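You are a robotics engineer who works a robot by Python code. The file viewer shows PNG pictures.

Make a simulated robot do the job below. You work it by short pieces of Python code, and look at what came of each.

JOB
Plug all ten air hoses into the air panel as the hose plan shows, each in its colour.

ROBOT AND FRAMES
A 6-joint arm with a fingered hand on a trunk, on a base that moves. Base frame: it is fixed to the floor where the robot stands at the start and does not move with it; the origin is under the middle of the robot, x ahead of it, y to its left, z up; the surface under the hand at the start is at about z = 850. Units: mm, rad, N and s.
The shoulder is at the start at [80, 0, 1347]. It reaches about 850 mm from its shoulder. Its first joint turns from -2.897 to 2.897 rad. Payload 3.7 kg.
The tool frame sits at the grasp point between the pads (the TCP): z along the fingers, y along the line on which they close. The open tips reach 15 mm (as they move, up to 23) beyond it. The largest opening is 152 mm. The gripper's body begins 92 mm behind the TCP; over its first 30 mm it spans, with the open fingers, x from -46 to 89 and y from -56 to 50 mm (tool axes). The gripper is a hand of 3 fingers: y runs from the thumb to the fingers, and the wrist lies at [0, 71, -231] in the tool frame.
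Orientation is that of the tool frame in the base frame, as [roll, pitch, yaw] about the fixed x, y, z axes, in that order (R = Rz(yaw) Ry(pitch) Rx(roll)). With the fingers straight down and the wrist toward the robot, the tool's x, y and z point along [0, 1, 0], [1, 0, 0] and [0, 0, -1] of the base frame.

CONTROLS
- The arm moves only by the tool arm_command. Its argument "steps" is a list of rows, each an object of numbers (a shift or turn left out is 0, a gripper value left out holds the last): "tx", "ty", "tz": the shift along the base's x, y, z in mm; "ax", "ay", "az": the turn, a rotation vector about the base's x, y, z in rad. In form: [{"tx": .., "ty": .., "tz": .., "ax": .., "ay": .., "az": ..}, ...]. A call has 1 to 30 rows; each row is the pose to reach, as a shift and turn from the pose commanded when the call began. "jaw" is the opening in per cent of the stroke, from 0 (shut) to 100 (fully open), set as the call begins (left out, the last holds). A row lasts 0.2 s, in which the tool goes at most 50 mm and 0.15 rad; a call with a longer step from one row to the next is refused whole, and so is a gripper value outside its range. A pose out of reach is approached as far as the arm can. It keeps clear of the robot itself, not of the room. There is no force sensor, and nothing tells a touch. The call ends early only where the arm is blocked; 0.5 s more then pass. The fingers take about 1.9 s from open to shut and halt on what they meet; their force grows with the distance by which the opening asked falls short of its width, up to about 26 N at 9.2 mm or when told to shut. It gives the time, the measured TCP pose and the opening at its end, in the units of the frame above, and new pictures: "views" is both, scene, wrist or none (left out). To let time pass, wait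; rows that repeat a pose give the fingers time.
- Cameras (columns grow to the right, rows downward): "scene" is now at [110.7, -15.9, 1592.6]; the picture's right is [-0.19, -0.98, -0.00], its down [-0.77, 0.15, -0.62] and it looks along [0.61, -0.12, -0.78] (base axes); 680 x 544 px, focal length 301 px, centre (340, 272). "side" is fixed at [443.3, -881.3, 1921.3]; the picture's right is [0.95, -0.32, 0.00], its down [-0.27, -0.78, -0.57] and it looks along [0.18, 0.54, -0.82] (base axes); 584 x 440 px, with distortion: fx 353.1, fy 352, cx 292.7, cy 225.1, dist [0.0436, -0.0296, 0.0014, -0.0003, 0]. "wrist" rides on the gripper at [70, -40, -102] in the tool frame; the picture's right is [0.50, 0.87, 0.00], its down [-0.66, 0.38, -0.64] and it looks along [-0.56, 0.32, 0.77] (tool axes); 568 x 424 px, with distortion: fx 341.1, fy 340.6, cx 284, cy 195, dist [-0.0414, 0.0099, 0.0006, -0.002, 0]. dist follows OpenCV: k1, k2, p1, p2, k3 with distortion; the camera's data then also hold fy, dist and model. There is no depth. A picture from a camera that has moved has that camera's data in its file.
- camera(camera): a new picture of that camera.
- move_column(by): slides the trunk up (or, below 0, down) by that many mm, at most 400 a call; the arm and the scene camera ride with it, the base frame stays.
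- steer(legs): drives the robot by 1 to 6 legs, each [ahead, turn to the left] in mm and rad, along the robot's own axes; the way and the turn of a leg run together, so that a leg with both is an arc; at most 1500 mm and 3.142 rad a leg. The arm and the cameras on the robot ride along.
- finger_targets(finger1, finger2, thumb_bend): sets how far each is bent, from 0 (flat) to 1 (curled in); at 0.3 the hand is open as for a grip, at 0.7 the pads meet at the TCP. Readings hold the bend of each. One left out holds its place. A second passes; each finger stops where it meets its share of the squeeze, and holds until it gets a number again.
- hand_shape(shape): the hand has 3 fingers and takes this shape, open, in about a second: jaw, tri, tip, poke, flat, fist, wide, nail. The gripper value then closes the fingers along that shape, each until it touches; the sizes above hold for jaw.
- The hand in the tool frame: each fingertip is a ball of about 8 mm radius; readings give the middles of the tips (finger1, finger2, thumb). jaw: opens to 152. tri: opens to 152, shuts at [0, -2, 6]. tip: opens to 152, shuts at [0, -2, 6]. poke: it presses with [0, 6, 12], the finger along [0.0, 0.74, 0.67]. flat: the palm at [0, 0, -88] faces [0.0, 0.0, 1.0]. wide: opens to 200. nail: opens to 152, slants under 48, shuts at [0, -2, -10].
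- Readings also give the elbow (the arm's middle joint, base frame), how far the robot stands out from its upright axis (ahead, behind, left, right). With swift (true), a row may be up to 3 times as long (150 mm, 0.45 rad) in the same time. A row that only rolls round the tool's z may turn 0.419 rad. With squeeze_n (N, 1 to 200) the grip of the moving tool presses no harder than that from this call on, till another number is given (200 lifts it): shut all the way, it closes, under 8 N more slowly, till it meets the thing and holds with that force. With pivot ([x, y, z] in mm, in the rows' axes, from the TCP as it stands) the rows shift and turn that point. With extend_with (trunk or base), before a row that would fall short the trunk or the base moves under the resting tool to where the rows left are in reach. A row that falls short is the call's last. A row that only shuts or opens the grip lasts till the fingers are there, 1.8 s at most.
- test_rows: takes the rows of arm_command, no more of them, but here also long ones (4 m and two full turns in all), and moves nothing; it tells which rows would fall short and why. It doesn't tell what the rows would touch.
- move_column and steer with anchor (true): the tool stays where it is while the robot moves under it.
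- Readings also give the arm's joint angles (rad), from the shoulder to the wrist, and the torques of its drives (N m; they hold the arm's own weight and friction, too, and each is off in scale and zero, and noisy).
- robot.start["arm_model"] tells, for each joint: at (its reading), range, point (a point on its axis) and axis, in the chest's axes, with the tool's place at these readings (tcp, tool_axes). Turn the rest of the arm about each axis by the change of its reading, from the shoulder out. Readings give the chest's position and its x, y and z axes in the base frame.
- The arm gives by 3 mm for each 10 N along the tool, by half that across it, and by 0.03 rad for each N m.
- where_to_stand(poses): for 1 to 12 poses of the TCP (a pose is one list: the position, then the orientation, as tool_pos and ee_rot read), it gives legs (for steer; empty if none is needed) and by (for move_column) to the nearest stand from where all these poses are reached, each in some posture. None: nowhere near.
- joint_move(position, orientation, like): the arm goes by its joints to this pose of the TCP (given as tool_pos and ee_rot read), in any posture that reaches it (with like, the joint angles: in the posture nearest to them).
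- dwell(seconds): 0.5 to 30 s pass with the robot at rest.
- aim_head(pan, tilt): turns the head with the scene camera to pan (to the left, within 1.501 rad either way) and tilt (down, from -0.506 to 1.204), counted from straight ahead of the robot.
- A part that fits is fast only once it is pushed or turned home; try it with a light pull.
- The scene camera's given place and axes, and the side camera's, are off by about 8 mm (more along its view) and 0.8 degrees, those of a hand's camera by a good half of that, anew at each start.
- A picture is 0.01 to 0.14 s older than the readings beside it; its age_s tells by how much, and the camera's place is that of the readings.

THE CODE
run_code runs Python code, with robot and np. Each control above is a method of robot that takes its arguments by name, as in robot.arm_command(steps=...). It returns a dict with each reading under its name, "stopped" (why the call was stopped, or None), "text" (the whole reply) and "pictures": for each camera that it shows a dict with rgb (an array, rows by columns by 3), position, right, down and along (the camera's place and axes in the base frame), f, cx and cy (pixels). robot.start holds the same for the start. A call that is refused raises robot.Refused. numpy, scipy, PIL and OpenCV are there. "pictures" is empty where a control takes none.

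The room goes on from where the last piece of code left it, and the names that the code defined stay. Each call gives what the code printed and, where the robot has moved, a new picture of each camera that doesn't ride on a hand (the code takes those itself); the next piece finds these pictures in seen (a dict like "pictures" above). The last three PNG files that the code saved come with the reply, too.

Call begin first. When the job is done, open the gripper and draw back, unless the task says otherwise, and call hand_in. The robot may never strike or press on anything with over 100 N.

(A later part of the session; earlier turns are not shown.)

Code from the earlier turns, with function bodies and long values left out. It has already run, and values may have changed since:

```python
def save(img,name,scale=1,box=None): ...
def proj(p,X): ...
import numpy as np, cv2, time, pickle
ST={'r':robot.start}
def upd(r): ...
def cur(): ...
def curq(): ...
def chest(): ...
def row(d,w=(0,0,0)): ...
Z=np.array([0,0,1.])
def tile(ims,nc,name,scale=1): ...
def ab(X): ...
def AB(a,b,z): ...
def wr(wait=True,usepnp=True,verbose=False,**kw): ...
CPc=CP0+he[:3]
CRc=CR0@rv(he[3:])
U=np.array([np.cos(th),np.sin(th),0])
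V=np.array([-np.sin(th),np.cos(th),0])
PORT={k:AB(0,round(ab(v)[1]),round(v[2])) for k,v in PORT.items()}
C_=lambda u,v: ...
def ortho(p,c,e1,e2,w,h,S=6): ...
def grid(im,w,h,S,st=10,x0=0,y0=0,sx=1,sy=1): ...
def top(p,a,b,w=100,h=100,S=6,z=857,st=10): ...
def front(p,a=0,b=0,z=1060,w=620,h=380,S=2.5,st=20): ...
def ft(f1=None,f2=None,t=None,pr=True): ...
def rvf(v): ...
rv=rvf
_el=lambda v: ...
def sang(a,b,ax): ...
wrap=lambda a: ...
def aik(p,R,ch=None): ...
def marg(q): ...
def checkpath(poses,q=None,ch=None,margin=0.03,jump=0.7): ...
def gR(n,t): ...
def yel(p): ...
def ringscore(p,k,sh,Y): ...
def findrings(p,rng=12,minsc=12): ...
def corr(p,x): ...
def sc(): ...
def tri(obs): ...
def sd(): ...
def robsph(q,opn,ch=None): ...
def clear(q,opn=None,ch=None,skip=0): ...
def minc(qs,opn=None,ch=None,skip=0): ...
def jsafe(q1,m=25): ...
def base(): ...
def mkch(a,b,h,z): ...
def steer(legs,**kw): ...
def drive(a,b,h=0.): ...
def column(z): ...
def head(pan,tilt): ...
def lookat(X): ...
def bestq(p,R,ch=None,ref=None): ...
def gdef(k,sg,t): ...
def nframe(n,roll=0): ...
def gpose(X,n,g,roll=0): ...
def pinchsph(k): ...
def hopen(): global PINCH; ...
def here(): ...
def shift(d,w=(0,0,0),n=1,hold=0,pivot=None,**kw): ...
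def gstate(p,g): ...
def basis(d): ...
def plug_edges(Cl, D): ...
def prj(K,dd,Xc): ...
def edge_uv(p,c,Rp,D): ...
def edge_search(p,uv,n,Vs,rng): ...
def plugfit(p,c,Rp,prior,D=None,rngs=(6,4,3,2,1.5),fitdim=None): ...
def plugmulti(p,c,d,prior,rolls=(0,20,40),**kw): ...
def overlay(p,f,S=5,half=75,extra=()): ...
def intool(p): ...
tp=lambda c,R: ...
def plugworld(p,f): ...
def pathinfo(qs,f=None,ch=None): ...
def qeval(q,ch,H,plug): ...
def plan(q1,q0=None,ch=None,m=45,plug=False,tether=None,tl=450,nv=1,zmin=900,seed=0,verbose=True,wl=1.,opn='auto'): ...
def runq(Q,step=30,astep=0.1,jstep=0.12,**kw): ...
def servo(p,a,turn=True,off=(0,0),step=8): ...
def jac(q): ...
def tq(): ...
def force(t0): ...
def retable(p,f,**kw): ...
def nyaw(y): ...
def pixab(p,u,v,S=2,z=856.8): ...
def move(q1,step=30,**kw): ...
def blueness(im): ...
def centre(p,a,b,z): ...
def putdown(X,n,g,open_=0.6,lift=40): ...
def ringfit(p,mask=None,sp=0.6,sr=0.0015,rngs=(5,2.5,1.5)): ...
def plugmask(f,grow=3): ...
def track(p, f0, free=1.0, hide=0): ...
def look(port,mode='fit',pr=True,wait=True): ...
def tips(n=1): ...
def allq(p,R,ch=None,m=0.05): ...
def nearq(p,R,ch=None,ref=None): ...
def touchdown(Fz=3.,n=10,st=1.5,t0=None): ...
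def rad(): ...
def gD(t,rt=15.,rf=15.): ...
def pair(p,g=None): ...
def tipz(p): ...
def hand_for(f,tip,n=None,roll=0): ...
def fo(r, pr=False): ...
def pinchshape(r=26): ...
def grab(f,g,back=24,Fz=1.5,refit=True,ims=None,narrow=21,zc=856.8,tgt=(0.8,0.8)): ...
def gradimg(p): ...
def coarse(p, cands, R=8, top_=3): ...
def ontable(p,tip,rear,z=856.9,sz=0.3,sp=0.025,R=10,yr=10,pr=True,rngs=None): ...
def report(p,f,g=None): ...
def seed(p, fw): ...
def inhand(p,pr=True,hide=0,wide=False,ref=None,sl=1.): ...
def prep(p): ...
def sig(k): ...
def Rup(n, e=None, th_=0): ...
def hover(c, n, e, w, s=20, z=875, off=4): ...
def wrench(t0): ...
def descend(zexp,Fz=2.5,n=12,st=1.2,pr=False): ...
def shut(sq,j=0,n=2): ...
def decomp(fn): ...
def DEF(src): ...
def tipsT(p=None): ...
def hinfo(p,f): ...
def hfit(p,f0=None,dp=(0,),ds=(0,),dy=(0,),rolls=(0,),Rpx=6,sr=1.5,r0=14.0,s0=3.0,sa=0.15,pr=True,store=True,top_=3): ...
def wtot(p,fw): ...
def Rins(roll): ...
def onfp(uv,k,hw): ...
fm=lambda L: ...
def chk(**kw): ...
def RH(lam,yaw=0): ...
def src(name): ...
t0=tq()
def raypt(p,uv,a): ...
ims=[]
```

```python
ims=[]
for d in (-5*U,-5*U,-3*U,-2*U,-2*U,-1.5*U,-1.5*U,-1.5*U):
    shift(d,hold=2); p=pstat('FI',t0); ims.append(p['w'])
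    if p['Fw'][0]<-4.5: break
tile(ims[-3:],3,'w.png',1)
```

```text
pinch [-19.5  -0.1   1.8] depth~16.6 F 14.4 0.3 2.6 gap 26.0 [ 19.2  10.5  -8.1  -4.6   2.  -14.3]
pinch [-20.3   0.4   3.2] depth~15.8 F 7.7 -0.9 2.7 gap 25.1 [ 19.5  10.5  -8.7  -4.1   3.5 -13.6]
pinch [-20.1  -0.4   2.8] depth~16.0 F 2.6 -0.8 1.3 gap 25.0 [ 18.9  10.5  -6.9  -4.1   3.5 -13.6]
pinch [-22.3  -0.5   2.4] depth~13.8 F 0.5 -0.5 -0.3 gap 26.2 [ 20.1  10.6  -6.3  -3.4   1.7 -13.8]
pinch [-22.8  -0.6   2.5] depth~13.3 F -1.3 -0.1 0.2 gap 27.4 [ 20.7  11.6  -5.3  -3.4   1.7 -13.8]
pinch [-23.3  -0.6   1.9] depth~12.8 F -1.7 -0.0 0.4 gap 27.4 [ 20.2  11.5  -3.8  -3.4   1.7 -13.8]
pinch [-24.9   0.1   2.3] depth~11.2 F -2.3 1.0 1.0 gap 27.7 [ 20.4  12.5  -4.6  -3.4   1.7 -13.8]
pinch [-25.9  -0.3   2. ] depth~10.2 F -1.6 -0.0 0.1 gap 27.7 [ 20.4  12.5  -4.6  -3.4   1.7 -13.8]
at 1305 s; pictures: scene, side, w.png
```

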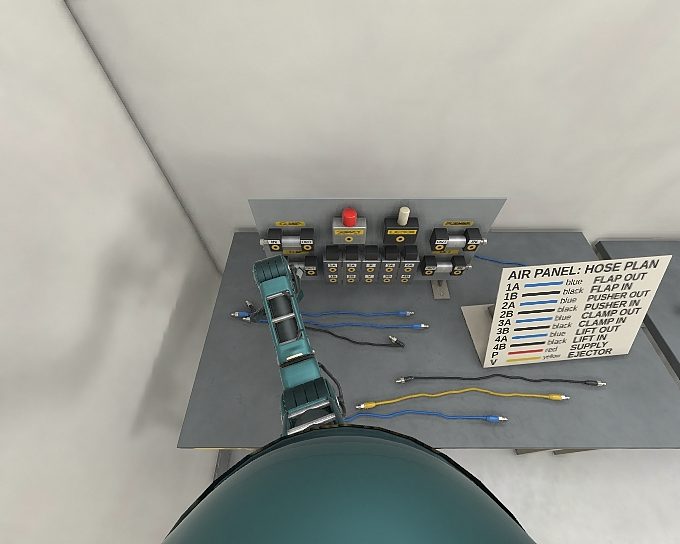

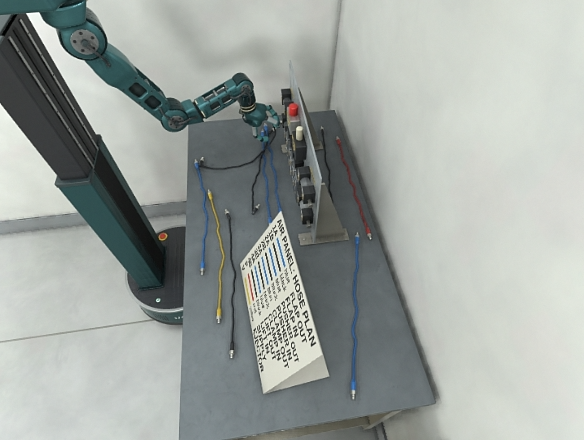

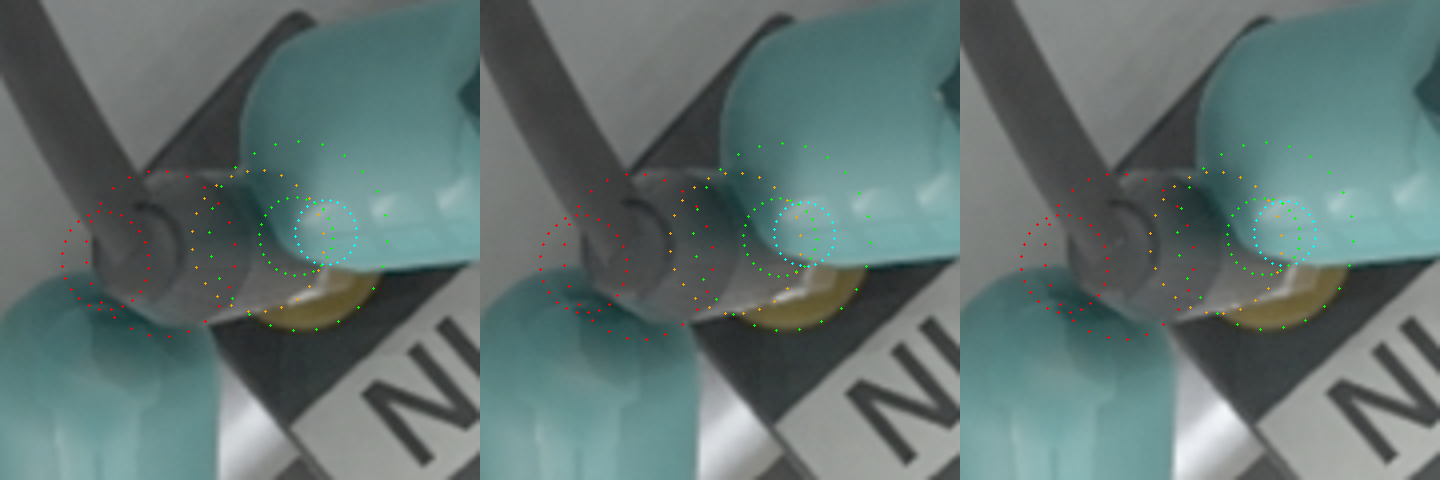

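```python
ft(f1=0.58,f2=0.58)
shift(-12*U+22*Z,n=4,hold=1)
p=wr(usepnp=False); ringfit(p,None); print(p['nr'],p['dx'])
ims=[]
for dep in (11,14.1,16):
    fw=dict(c=PORT['FI']+(dep-14.1)*U,d=U,R=basis(U)); ims.append(wire(p,wtot(p,fw),S=4,port='FI'))
tile(ims,3,'w.png',1); save(p['rgb'],'f.png',2)
```

```text
{'finger1': 0.58, 'finger2': 0.58} bend [0.6, 0.6, 0.43] tips [[25.0, 15.0, 1.7], [-25.1, 14.2, 3.8], [0.5, -61.9, 6.6]] open 65.5
270 [-0.026  0.538 -0.187 -0.     0.001 -0.001]
at 1308 s; pictures: scene, side, w.png, f.png
```

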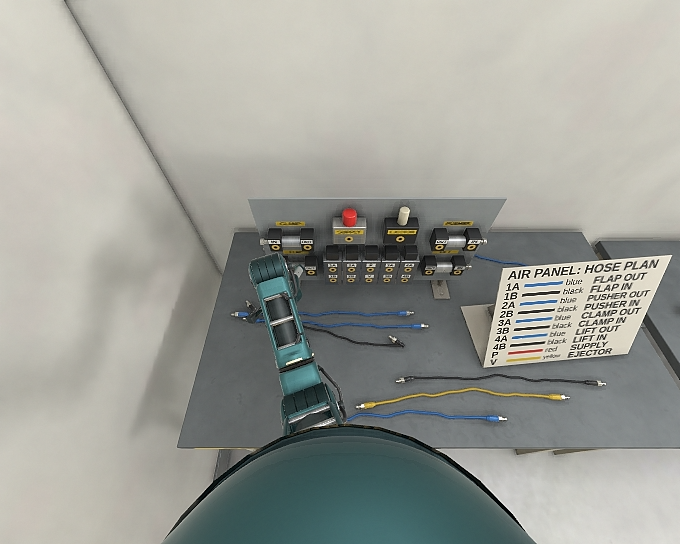

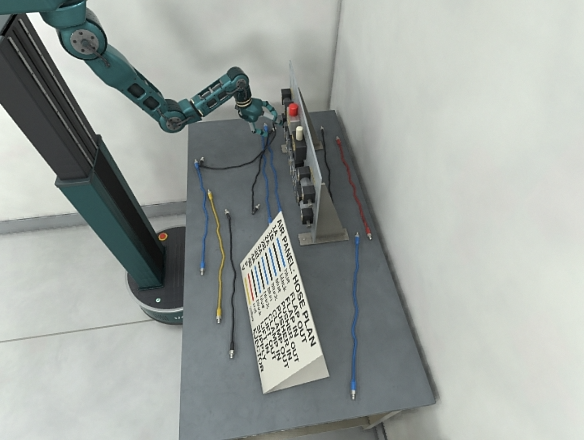

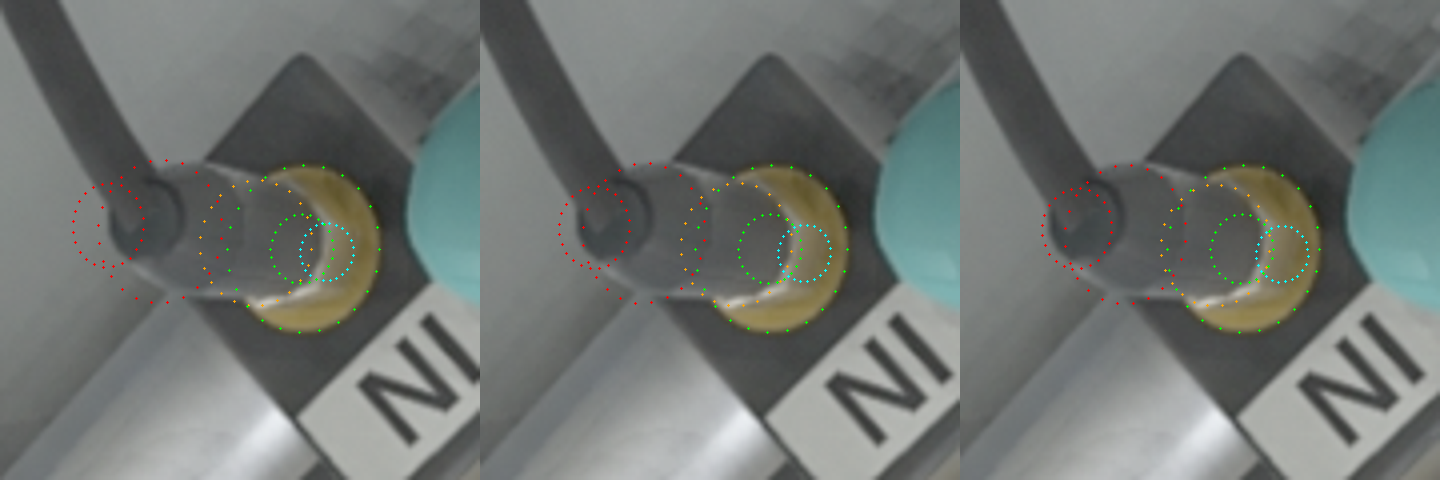

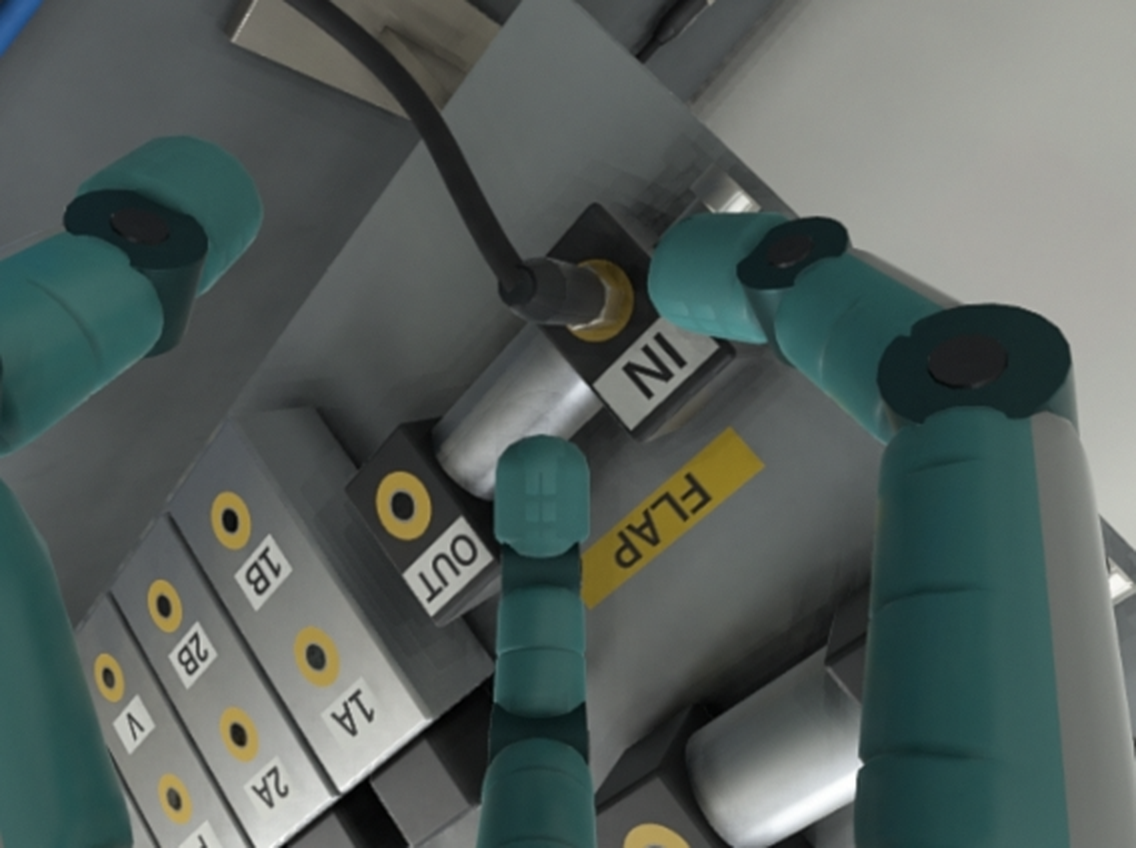

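```python
shift(-35*U+25*Z,n=3)
shape('nail',24)
best=[]
for yaw in (-30,-45,-60,-75):
  for lam in (30,40,50):
    for a in (-90,-70,-50):
      for b in (280,310,340):
        for z in (1000,1030):
            P=AB(a,b,z); R=RH(lam,yaw); L=[q for q in allq(P,R,None,0.05) if q[4]<0]
            if not L: continue
            q=L[0]; c=min(clear(q,24).values())
            if c<22 or qm(q)<0.05: continue
            C=P+R@CPc; v=PORT['FI']-C; vc=(R@CRc).T@v
            uv=(284+341*vc[0]/vc[2],195+341*vc[1]/vc[2])
            if not(60<uv[0]<500 and 30<uv[1]<190): continue
            best.append((round(np.degrees(np.arccos(v@U/np.linalg.norm(v))),0),round(np.linalg.norm(v)),yaw,lam,a,b,z,round(c),np.round(uv)))
best.sort(key=lambda x:-x[0]+x[1]*0.1)
for b_ in best[:8]: print(b_)
```

```text
(np.float64(90.0), 217, -75, 30, -50, 340, 1030, 36, array([399., 119.]))
(np.float64(82.0), 152, -75, 30, -70, 280, 1000, 22, array([438.,  77.]))
(np.float64(83.0), 168, -75, 30, -70, 280, 1030, 22, array([392.,  37.]))
(np.float64(81.0), 155, -75, 40, -70, 280, 1000, 24, array([422.,  63.]))
(np.float64(83.0), 178, -75, 30, -70, 310, 1000, 28, array([454., 107.]))
(np.float64(84.0), 192, -75, 30, -70, 310, 1030, 28, array([412.,  69.]))
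(np.float64(80.0), 157, -75, 50, -70, 280, 1000, 27, array([404.,  49.]))
(np.float64(82.0), 182, -75, 40, -70, 310, 1000, 34, array([431.,  87.]))
at 1313 s; pictures: scene, side
```

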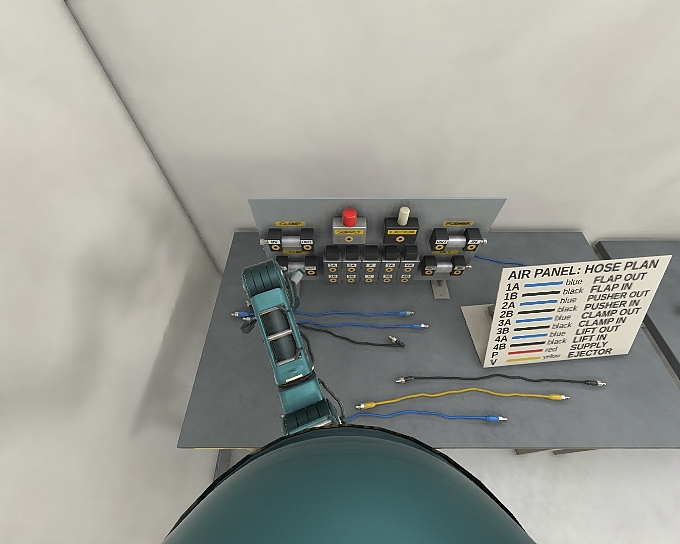

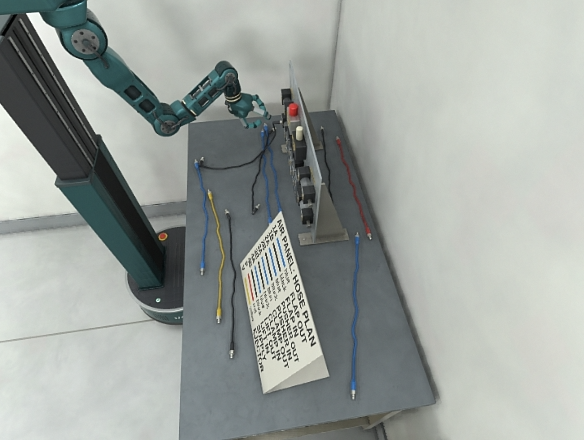

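```python
poses=[(AB(-100,290,1035),RH(45,-35)),(AB(-75,310,1025),RH(40,-75))]
ok,qs=via(poses,go=False); print(ok,minc(qs,24))
via(poses)
p=wr(usepnp=False); uv=proj(p,PORT['FI']-15*U)[0]; print(uv)
save(p['rgb'],'w.png',6,(int(uv[0])-80,int(uv[1])-60,int(uv[0])+80,int(uv[1])+60)); save(p['rgb'],'f.png',1.5)
```

```text
True (np.float64(38.08842455100507), 'panel')
[376.005  72.828]
at 1318 s; pictures: scene, side, w.png, f.png
```

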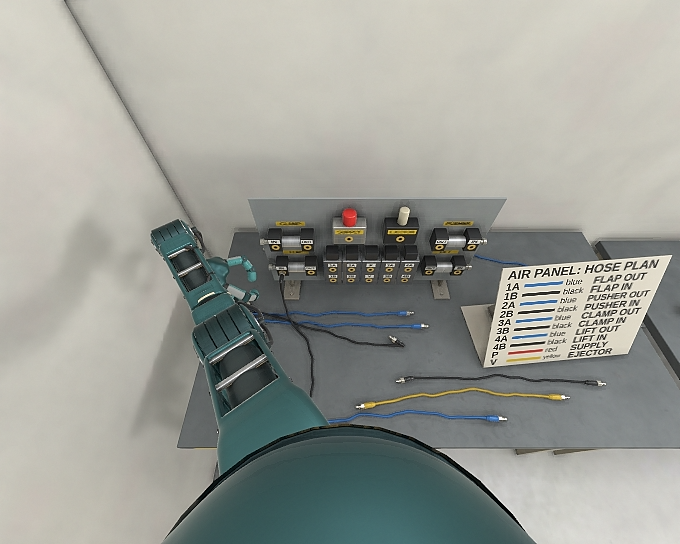

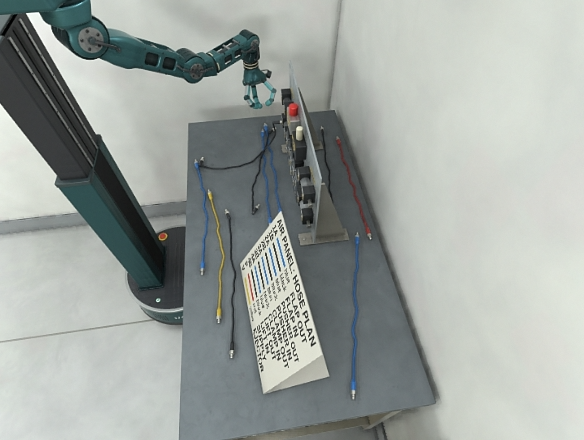

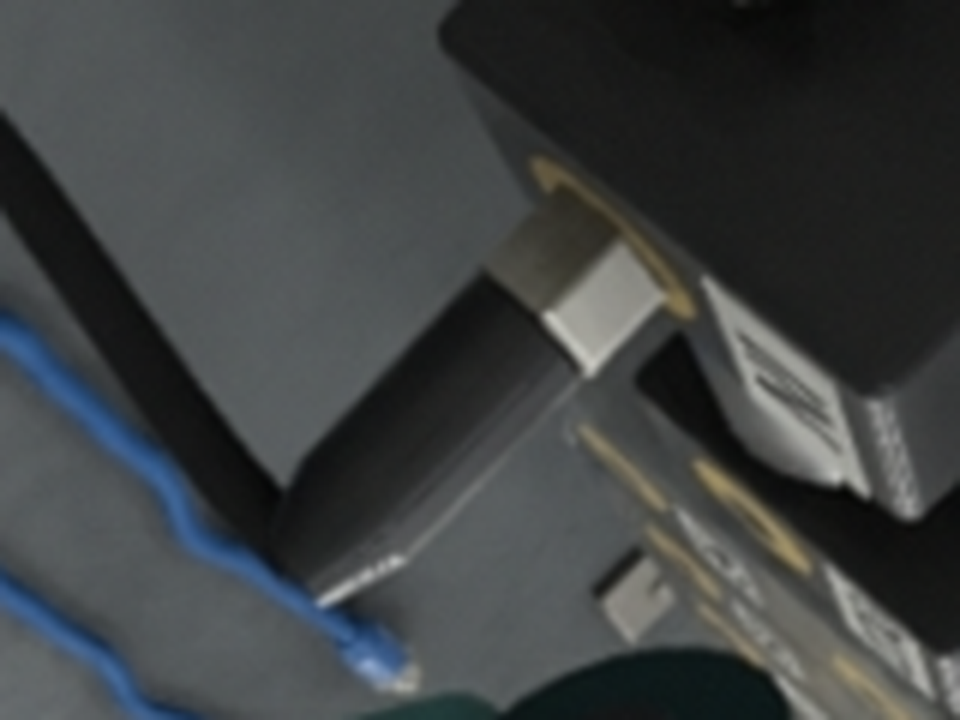

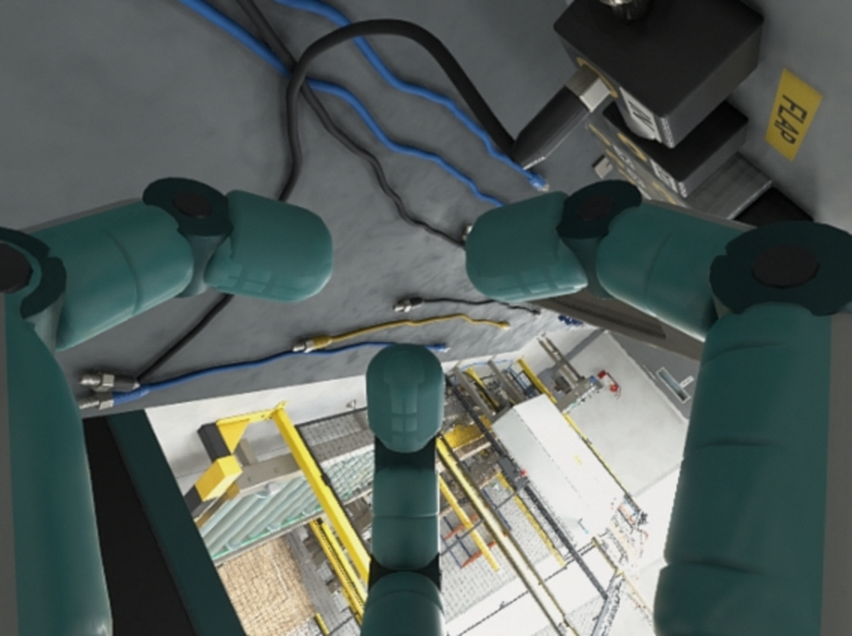

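```python
DONE={'FI':'black2'}
via([(AB(-130,310,1025),RH(40,-60))])
X=AB(-310,190,925); R=Rup(nyaw(np.radians(-80)))
L=[q for q in allq(X,R,None,0.03) if q[4]<0]; print([np.round(q,2) for q in L])
move(max(L,key=qm))
p=wr(usepnp=False); save(top(p,-310,190,260,220,3.5,z=856,st=20),'t.png',1)
```

```text
[]
Traceback (most recent call last):
  File "code203", line 5, in <module>
    move(max(L,key=qm))
         ~~~^^^^^^^^^^
ValueError: max() iterable argument is empty
at 1320 s; pictures: scene, side
```

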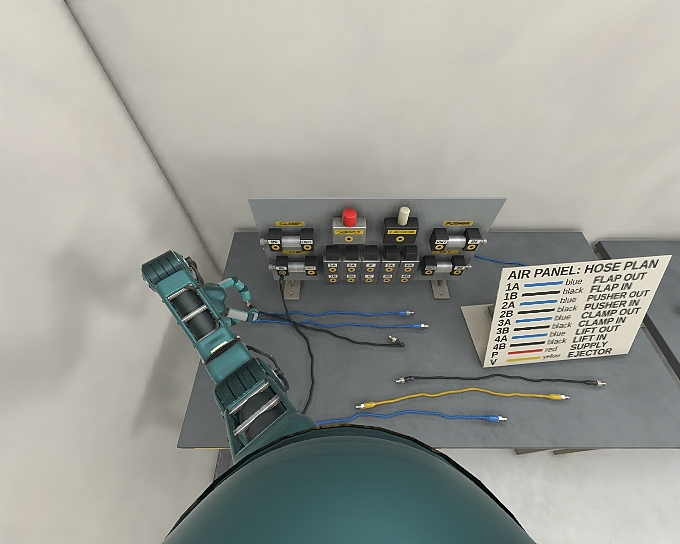

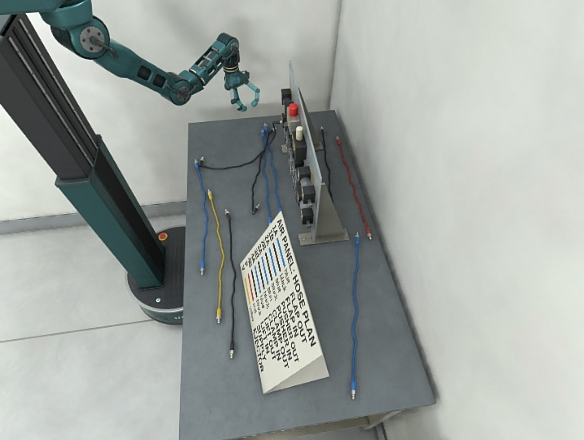

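```python
toa(-740)
s=sc(); save(top(s,-200,100,800,480,1.7,z=855,st=50),'t.png',1)
print(base())
```

```text
(np.float64(-738.399481835218), np.float64(78.36913873152827), np.float64(0.0009866488707039878), np.float64(1467.1))
at 1321 s; pictures: scene, side, t.png
```

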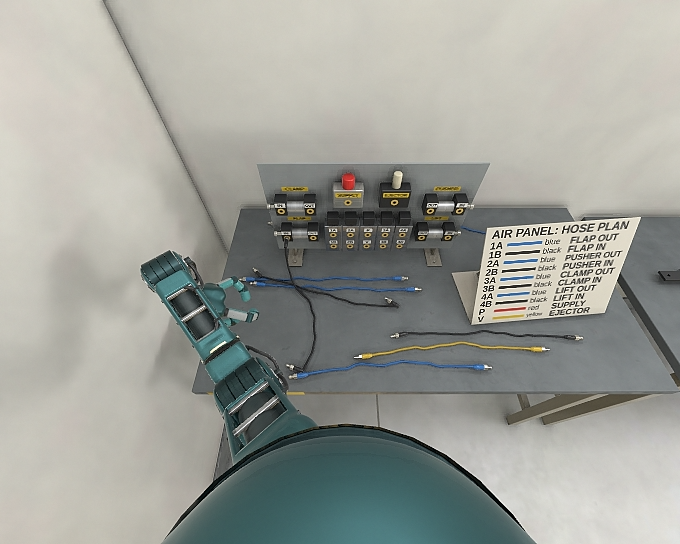

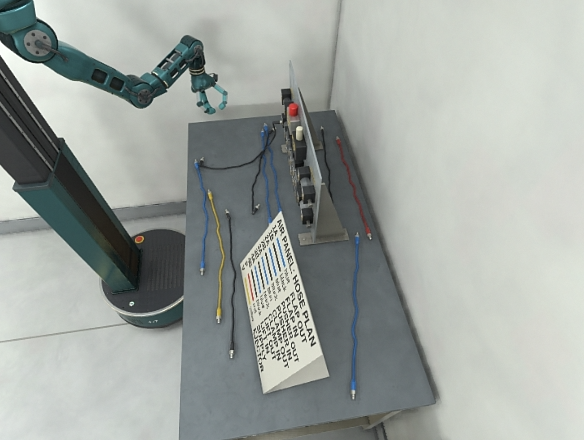

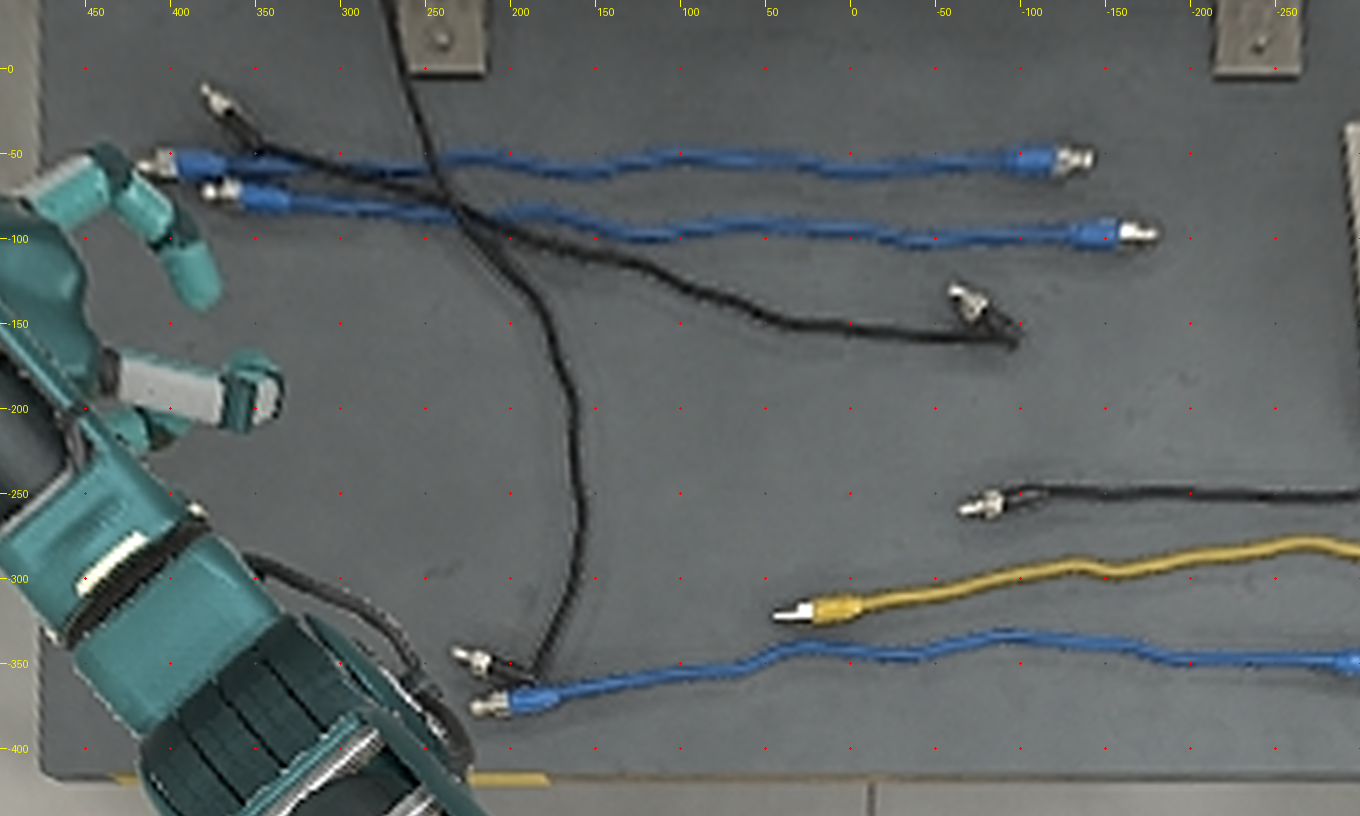

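```python
DEF('''
def bestq(X,R,ch=None):
    L=[q for q in allq(X,R,ch,0.03) if q[4]<0]
    return max(L,key=qm) if L else None
def hoseposes(a,b,yaw,k,sg,zs=(905,847)):
    w=FD[k]; e=sg*np.cross(EZ_,w)
    return [hover(AB(a,b,853),nyaw(np.radians(yaw)),e,w,s=0,z=z,off=3) for z in zs]
def hosehover(a,b,yaw,to=None,side=None,dyaw=0):
    best=None; q0=curq()
    for k in range(3):
        for sg in (1,-1):
            ps=hoseposes(a,b,yaw,k,sg); ww=ps[0][1]@FD[k]
            if side is not None and ww@nyaw(np.radians(side))<0: continue
            if to is not None: ps=ps+hoseposes(to[0],to[1],yaw+dyaw,k,sg,(860,))
            qs=[bestq(*x) for x in ps]
            if any(q is None for q in qs): continue
            if min(min(clear(q,24)[o] for o in ('panel','plate','card','wall')) for q in qs)<12: continue
            sc_=min(min(qm(q) for q in qs),0.25)-0.02*np.abs(qs[0]-q0).sum()-0.2*np.abs(qs[-1]-qs[0]).max()
            if best is None or sc_>best[0]: best=(sc_,k,sg,qs[0])
    if best is None: print('no hose pose'); raise Halt()
    if cur()[0][2]<900: shift((0,0,905-cur()[0][2]),n=3)
    move(best[3]); HP['hk']=best[1:3]
    goto(*hoseposes(a,b,yaw,*HP['hk'])[0])
    return wr(usepnp=False)
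def hosegrab(a,b,yaw,zt=849,sq=5):
    X,R=hoseposes(a,b,yaw,*HP['hk'],zs=(873,))[0]; goto(X,R,step=15); descend(zt); shut(sq,n=6)
    shift((0,0,10),n=2,hold=1); print('opening',ST['r']['opening'])
def hosedrop(up=50):
    z=cur()[0][2]
    if z>853: shift((0,0,852-z),n=max(2,int((z-852)/8)),hold=1)
    grip(24); upd(robot.dwell(seconds=0.5)); shift((0,0,up),n=4)
''')
p=hosehover(-285,160,-6,to=(-225,215))
save(top(p,-300,180,200,160,4,z=853.3,st=10),'t.png',1)
```

```text
plan ok True min clr 40 len 194 zmax 1019
at 1325 s; pictures: scene, side, t.png
```

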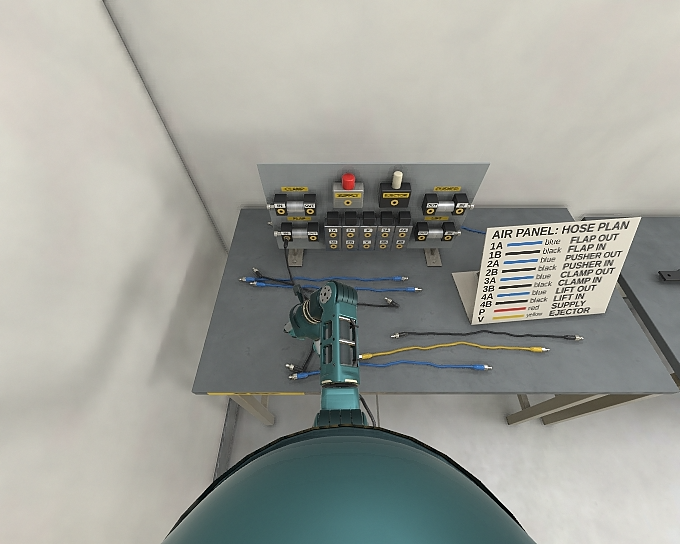

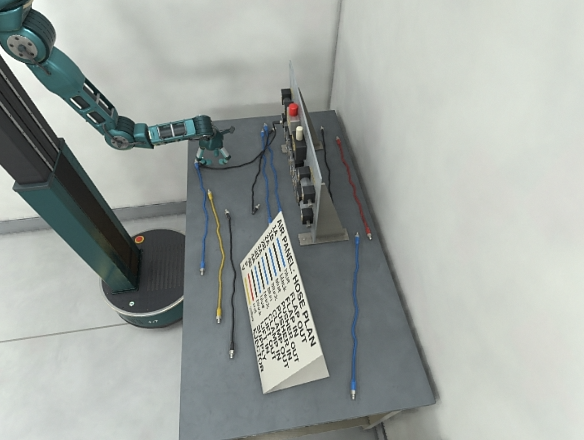

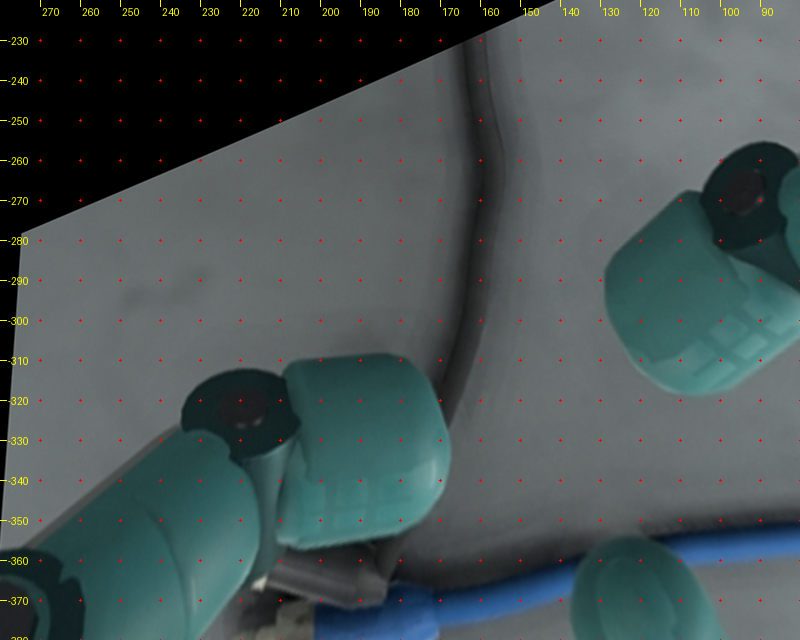

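```python
hosegrab(-290,161,-6)
shift(75*U+35*V,n=9,hold=1)
hosedrop()
p=wr(usepnp=False); save(top(p,-260,210,240,200,3.5,z=856.9,st=10),'t.png',1)
```

```text
touch at cmd z 846.6 [ 0.9  0.2 -3.8]
opening 2.3 [[8.9, 5.0, -8.1], [-7.6, 4.4, -7.9], [-0.1, -11.5, -8.6]]
opening 2.5
at 1339 s; pictures: scene, side, t.png
```

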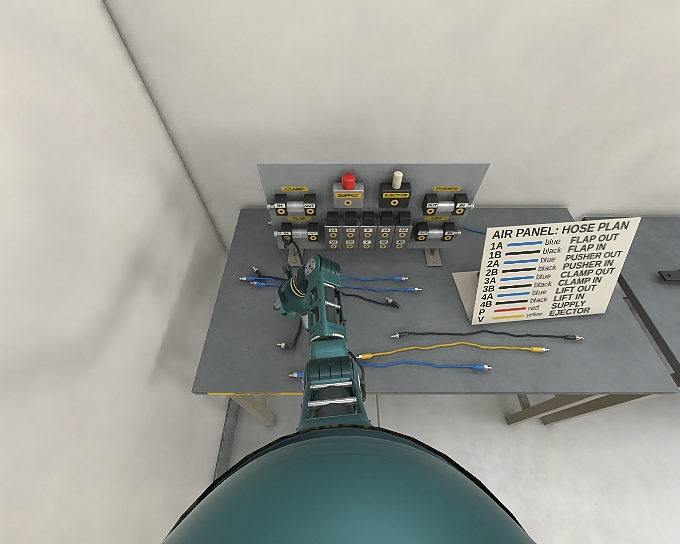

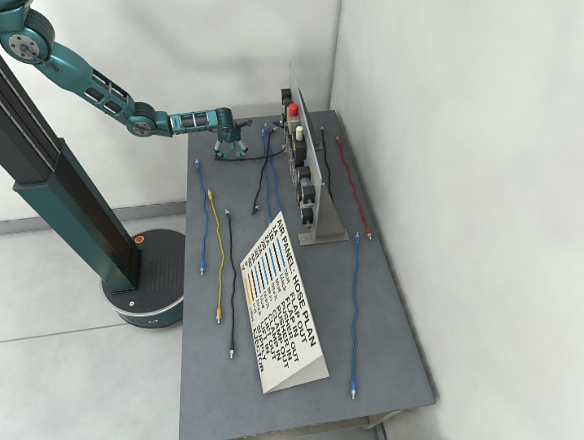

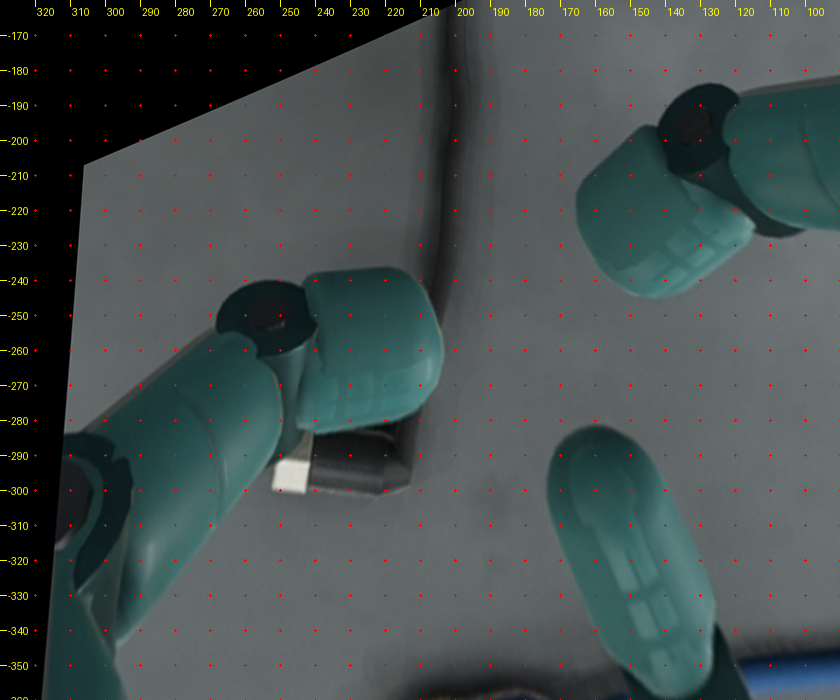

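```python
pickopts((-290,266),(-293,213))
DEF('''
def dopick(fw,s=23.5):
    e,w=GRIPS[HP['g']]; p,f=npick(fw,s=s,e=e,w=w,sq=(5,12,20)); return p,f
''')
ps=pickposes((-290,266),(-293,213),'A')
if standscore(ps,chest())>0.05:
    p,fw=gohover((-290,266),(-293,213),'A'); ims=[fw['ov']]
    if fw['score']>0.5:
        p,f=dopick(fw); ims.append(f['ov'])
    tile(ims,2,'w.png',1)
```

```text
A plug yaw 87 single finger at yaw -3 here -1.00 stand [-740.   80. 1467.] margin -1.00
B plug yaw 87 single finger at yaw 177 here 0.33 stand [-740.   80. 1467.] margin 0.33
at 1339 s; pictures: none, as the robot has not moved
```

```python
for dist in (380,450,520,600):
  for z in (847,875,905):
    ch=mkch(-280-dist,0,0,1468); out=''
    for yaw in range(-180,180,10):
        q=bestq(AB(-280,0,z),Rup(nyaw(np.radians(yaw))),ch)
        out+='.' if q is None else ('#' if qm(q)>0.08 else ('+' if qm(q)>0 else '-'))
    print(dist,z,out)
print('        '+''.join('|' if y%90==0 else ' ' for y in range(-180,180,10)))
```

```text
380 847 .........############.############..
380 875 ..........+##########.##########+...
380 905 ...........+#########.#########+....
450 847 +++++++##############.##############
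450 875 .........############.############..
450 905 ..........+##########.##########+...
520 847 ...........+#########.#########+....
520 875 .........+###########.###########+..
520 905 +.....+##############.##############
600 847 ...................+#.#+............
600 875 ................+####.####+.........
600 905 ..............+######.######+.......
        |        |        |        |
at 1339 s; pictures: none, as the robot has not moved
```

```python
DEF('''
def pickposes(tip,rear,g,s=22,z0=856.9):
    t=AB(tip[0],tip[1],z0); d=t-AB(rear[0],rear[1],z0); d/=np.linalg.norm(d); c=t-14*d; e,w=GRIPS[g]
    return [hover(c,d,e,w,s=s,z=z,off=5) for z in (882,846)]
def fitstand(poses,bs=None,pr=True,amax=-540):
    a0,b0,h0,z0=base(); best=None
    for b in (bs or [b0]):
        for a in [a0]+list(range(-900,amax,15)):
            if b>200 and a>-650: continue
            for z in (z0,1370,1420,1470):
                m=standscore(poses,mkch(a,b,0,z)); sc_=min(m,0.15)-abs(a-a0)*1e-4-abs(z-z0)*1.5e-4-abs(b-b0)*3e-4-0.02*(abs(b-b0)>5)-0.01*(abs(a-a0)>5)
                if best is None or sc_>best[0]: best=(sc_,a,b,z,m)
    if pr: print('stand',np.round(best[1:4]),'margin %.2f'%best[4])
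    return best[1:]
def gohover(tip,rear,g,s=22,**kw):
    X,R=pickposes(tip,rear,g,s)[0]; q=bestq(X,R)
    if cur()[0][2]<895:
        try: goto(cur()[0]+(0,0,900-cur()[0][2]))
        except Halt: pass
    for dz in (25,15,8,0):
        q1=bestq(X+dz*Z,R)
        if q1 is not None and qm(q1)>0.02 and np.abs(q1-q).max()<0.5: break
    move(q1,**kw); goto(X,R,step=10,hold=1)
    p=wr(usepnp=False); fw=ontable(p,tip,rear); HP['g']=g
    return p,fw
''')
pickopts((-290,266),(-293,213),bs=[80,160])
```

```text
A plug yaw 87 single finger at yaw -3 here -1.00 stand [-740.   80. 1470.] margin 0.00
B plug yaw 87 single finger at yaw 177 here 0.35 stand [-740.   80. 1467.] margin 0.35
at 1339 s; pictures: none, as the robot has not moved
```

```python
ps=pickposes((-290,266),(-293,213),'A')
for b in (160,220,280,340): fitstand(ps,[b])
for k in ('1B','V','4B','1A','P','LI','CI','SU'):
    for b in (-80,80,260):
        out=[]
        for lam in (30,35,40,45,50,55,60,70):
            R=RH(lam); P=PORT[k]-20*U; 
            m=max(standscore([(P,R),(P-25*Z-50*U,R)],mkch(a,b,0,1468)) for a in range(-760,-480,30)); out.append('%5.2f'%m)
        print(k,b,' '.join(out))
```

```text
stand [-765  160 1470] margin 0.05
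stand [-780.  220. 1467.] margin 0.11
stand [-780.  280. 1467.] margin 0.16
stand [-740.  340. 1467.] margin 0.17
1B -80  0.19  0.26  0.33  0.35  0.35  0.35  0.35  0.35
1B 80  0.19  0.29  0.35  0.35  0.35  0.35  0.35  0.35
1B 260  0.23  0.29  0.35  0.35  0.35  0.35  0.35  0.35
V -80  0.17  0.26  0.33  0.35  0.35  0.35  0.35  0.35
V 80  0.17  0.26  0.33  0.35  0.35  0.35  0.35  0.35
V 260  0.24  0.29  0.35  0.35  0.35  0.35  0.35  0.35
4B -80  0.19  0.29  0.35  0.35  0.35  0.35  0.35  0.35
4B 80  0.19  0.26  0.33  0.35  0.35  0.35  0.35  0.35
4B 260  0.28  0.32  0.35  0.35  0.35  0.35  0.35  0.35
1A -80  0.14  0.19  0.24  0.31  0.35  0.35  0.35  0.35
1A 80  0.12  0.16  0.23  0.30  0.35  0.35  0.35  0.35
1A 260  0.11  0.16  0.23  0.31  0.35  0.35  0.35  0.35
P -80  0.10  0.18  0.24  0.32  0.35  0.35  0.35  0.35
P 80  0.10  0.18  0.24  0.32  0.35  0.35  0.35  0.35
P 260  0.11  0.22  0.27  0.33  0.35  0.35  0.35  0.35
LI -80  0.14  0.22  0.27  0.35  0.35  0.35  0.35  0.35
LI 80  0.19  0.25  0.30  0.35  0.35  0.35  0.35  0.35
LI 260 -1.00 -1.00 -1.00 -1.00 -1.00 -1.00 -1.00 -1.00
CI -80  0.01  0.03  0.13  0.19  0.24  0.31  0.35  0.35
CI 80 -1.00  0.03  0.07  0.15  0.26  0.33  0.35  0.35
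CI 260 -1.00  0.04  0.08  0.13  0.20  0.28  0.35  0.35
SU -80 -1.00 -1.00  0.06  0.10  0.16  0.23  0.31  0.35
SU 80 -1.00 -1.00 -1.00  0.04  0.10  0.18  0.27  0.35
SU 260 -1.00 -1.00  0.02  0.12  0.21  0.28  0.35  0.35
at 1339 s; pictures: none, as the robot has not moved
```

```python
shift(40*Z,n=2)
setstand(-780,240,1468); print(base(),ab(cur()[0]))
p,fw=gohover((-290,266),(-293,213),'A'); ims=[fw['ov']]
if fw['score']>0.5:
    p,f=dopick(fw); ims.append(f['ov'])
tile(ims,2,'w.png',1)
```

```text
base [-908.812  170.265    0.51  1468.   ]
!! stopped in leg 2: the robot was blocked (the scanner: something stands in an arm's way); the commanded pose is now the measured one []
Traceback (most recent call last):
  File "code211", line 2, in <module>
    setstand(-780,240,1468); print(base(),ab(cur()[0]))
    ~~~~~~~~^^^^^^^^^^^^^^^
Halt
at 1351 s; pictures: scene, side
```

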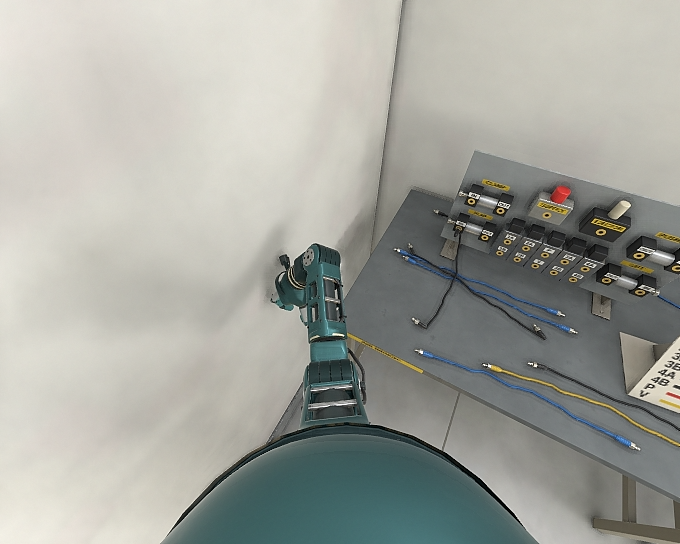

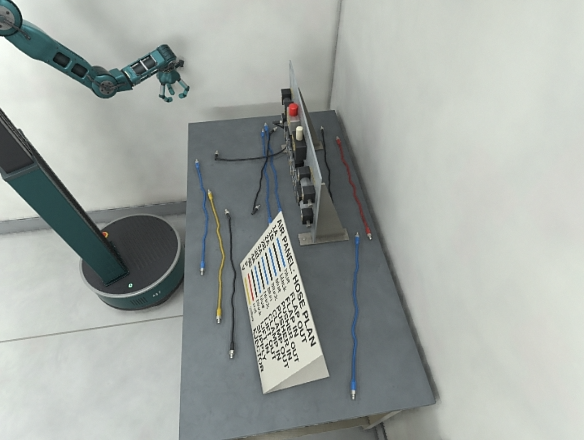

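```python
print(ab(cur()[0]),curq(),clear(curq(),24))
q=curq().copy(); print(q)
P,R=cur(); a0,b0,h0,z0=base(); C=AB(a0,b0,0)
Rz=rv(Z*-0.55); S0=AB(a0,b0,0)+80*nyaw(h0)
P1=S0+Rz@(P-S0); via([(S0+rv(Z*-0.27)@(P-S0),rv(Z*-0.27)@R),(P1,Rz@R)])
print(ab(cur()[0]))
drive(-780,240,0); print(base(),ab(cur()[0]))
```

```text
[-452.296  545.574  942.5  ] [-0.096  0.429  1.276  0.682 -1.548  1.817] {'table': np.float64(101.76607660563636), 'panel': np.float64(411.99484580103433), 'plate': np.float64(424.3403291383541), 'gusL': np.float64(474.22544818878555), 'gusR': np.float64(802.4957572905882), 'gusL2': np.float64(508.0022154880651), 'gusR2': np.float64(823.672231537268), 'wall': np.float64(673.1616019599303), 'wallL': np.float64(-29.433658091839675), 'table2': np.float64(1178.9119213815281), 'card': np.float64(763.4878338327153)}
[-0.096  0.429  1.276  0.682 -1.548  1.817]
[-340.56   325.225  943.2  ]
base [-778.868  240.585   -0.002 1467.3  ]
(np.float64(-778.8677317752171), np.float64(240.58495407267725), np.float64(-0.0020725205108922395), np.float64(1467.3)) [-264.871  105.019  941.3  ]
at 1357 s; pictures: scene, side
```

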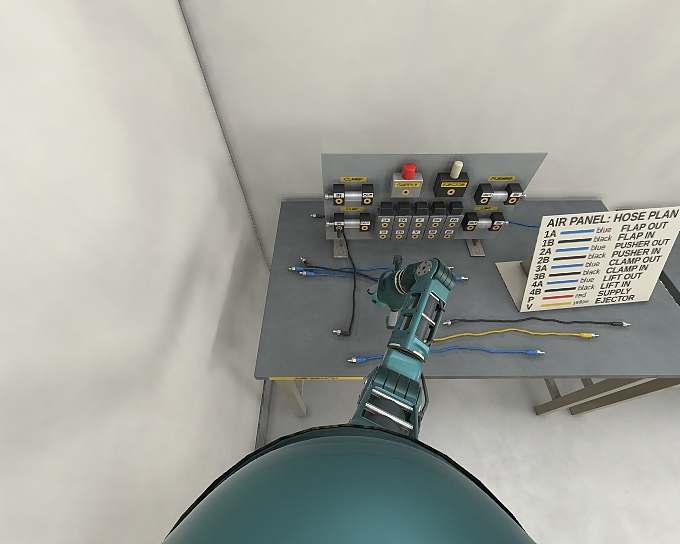

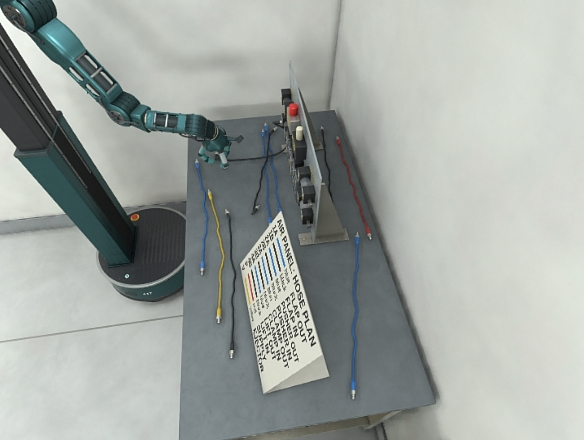

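```python
DEF('''
def sidestep(a,b,hm=0.5):
    a0,b0,h0,z0=base(); db=b-b0
    if abs(db)<8: drive(a,b,0); return
    if abs(db)<abs(a-a0)*np.tan(hm):
        h=np.arctan(db/(a-a0)); W=[(a0,b0,h),(a,b,h),(a,b,0)]; am=None
    else:
        am=(a0+a)/2-abs(db)/2/np.tan(hm); bm=b0+np.sign(db)*(a0-am)*np.tan(hm); s_=np.sign(db)*hm
        W=[(a0,b0,-s_),(am,bm,-s_),(am,bm,s_),(a,b,s_),(a,b,0)]
    q=curq(); w0=np.array([a0,b0,h0]); m=(1e9,'')
    for w in W:
        for t in np.linspace(0.2,1,5):
            x=w0+(np.array(w)-w0)*t; m=min(m,minc([q],hopen(),mkch(x[0],x[1],x[2],z0)))
        w0=np.array(w)
    if m[0]<35: print('sidestep: arm too near',m); raise Halt()
    if am is not None: drive(am,bm,np.arctan2(b-bm,a-am))
    drive(a,b,0)
''')
p,fw=gohover((-290,266),(-293,213),'A'); ims=[fw['ov']]
if fw['score']>0.5:
    p,f=dopick(fw); ims.append(f['ov'])
tile(ims,2,'w.png',1)
```

```text
plan ok True min clr 32 len 297 zmax 1001 
table plug c [-288.   251.2  857. ] yaw 76.3 pitch -0.4 score 0.53 n 47 [0.0, 0.56, 0.6, 0.17]
touch at cmd z 847.3 [-0.   0.  -3.2]
tcp z 849.1
opening 18.7 [[12.5, 8.6, -10.8], [-14.8, 9.1, -10.2], [-0.6, -16.6, -10.9]]
opening 13.4 [[9.4, 6.0, -11.2], [-15.0, 8.4, -10.5], [-0.5, -14.6, -11.1]]
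opening 10.6 [[9.6, 5.4, -11.6], [-15.7, 9.3, -9.7], [0.5, -11.1, -12.1]]
hand: pivot -2.8 side 8.4 s 24.8 out 2.2 offw 3.0 | tips s [17.3 22.1 34.9] r [11.4 12.3 10.8] score 0.72 n 38 [0.76, 0.7, 0.96, 0.83]
at 1376 s; pictures: scene, side, w.png
```

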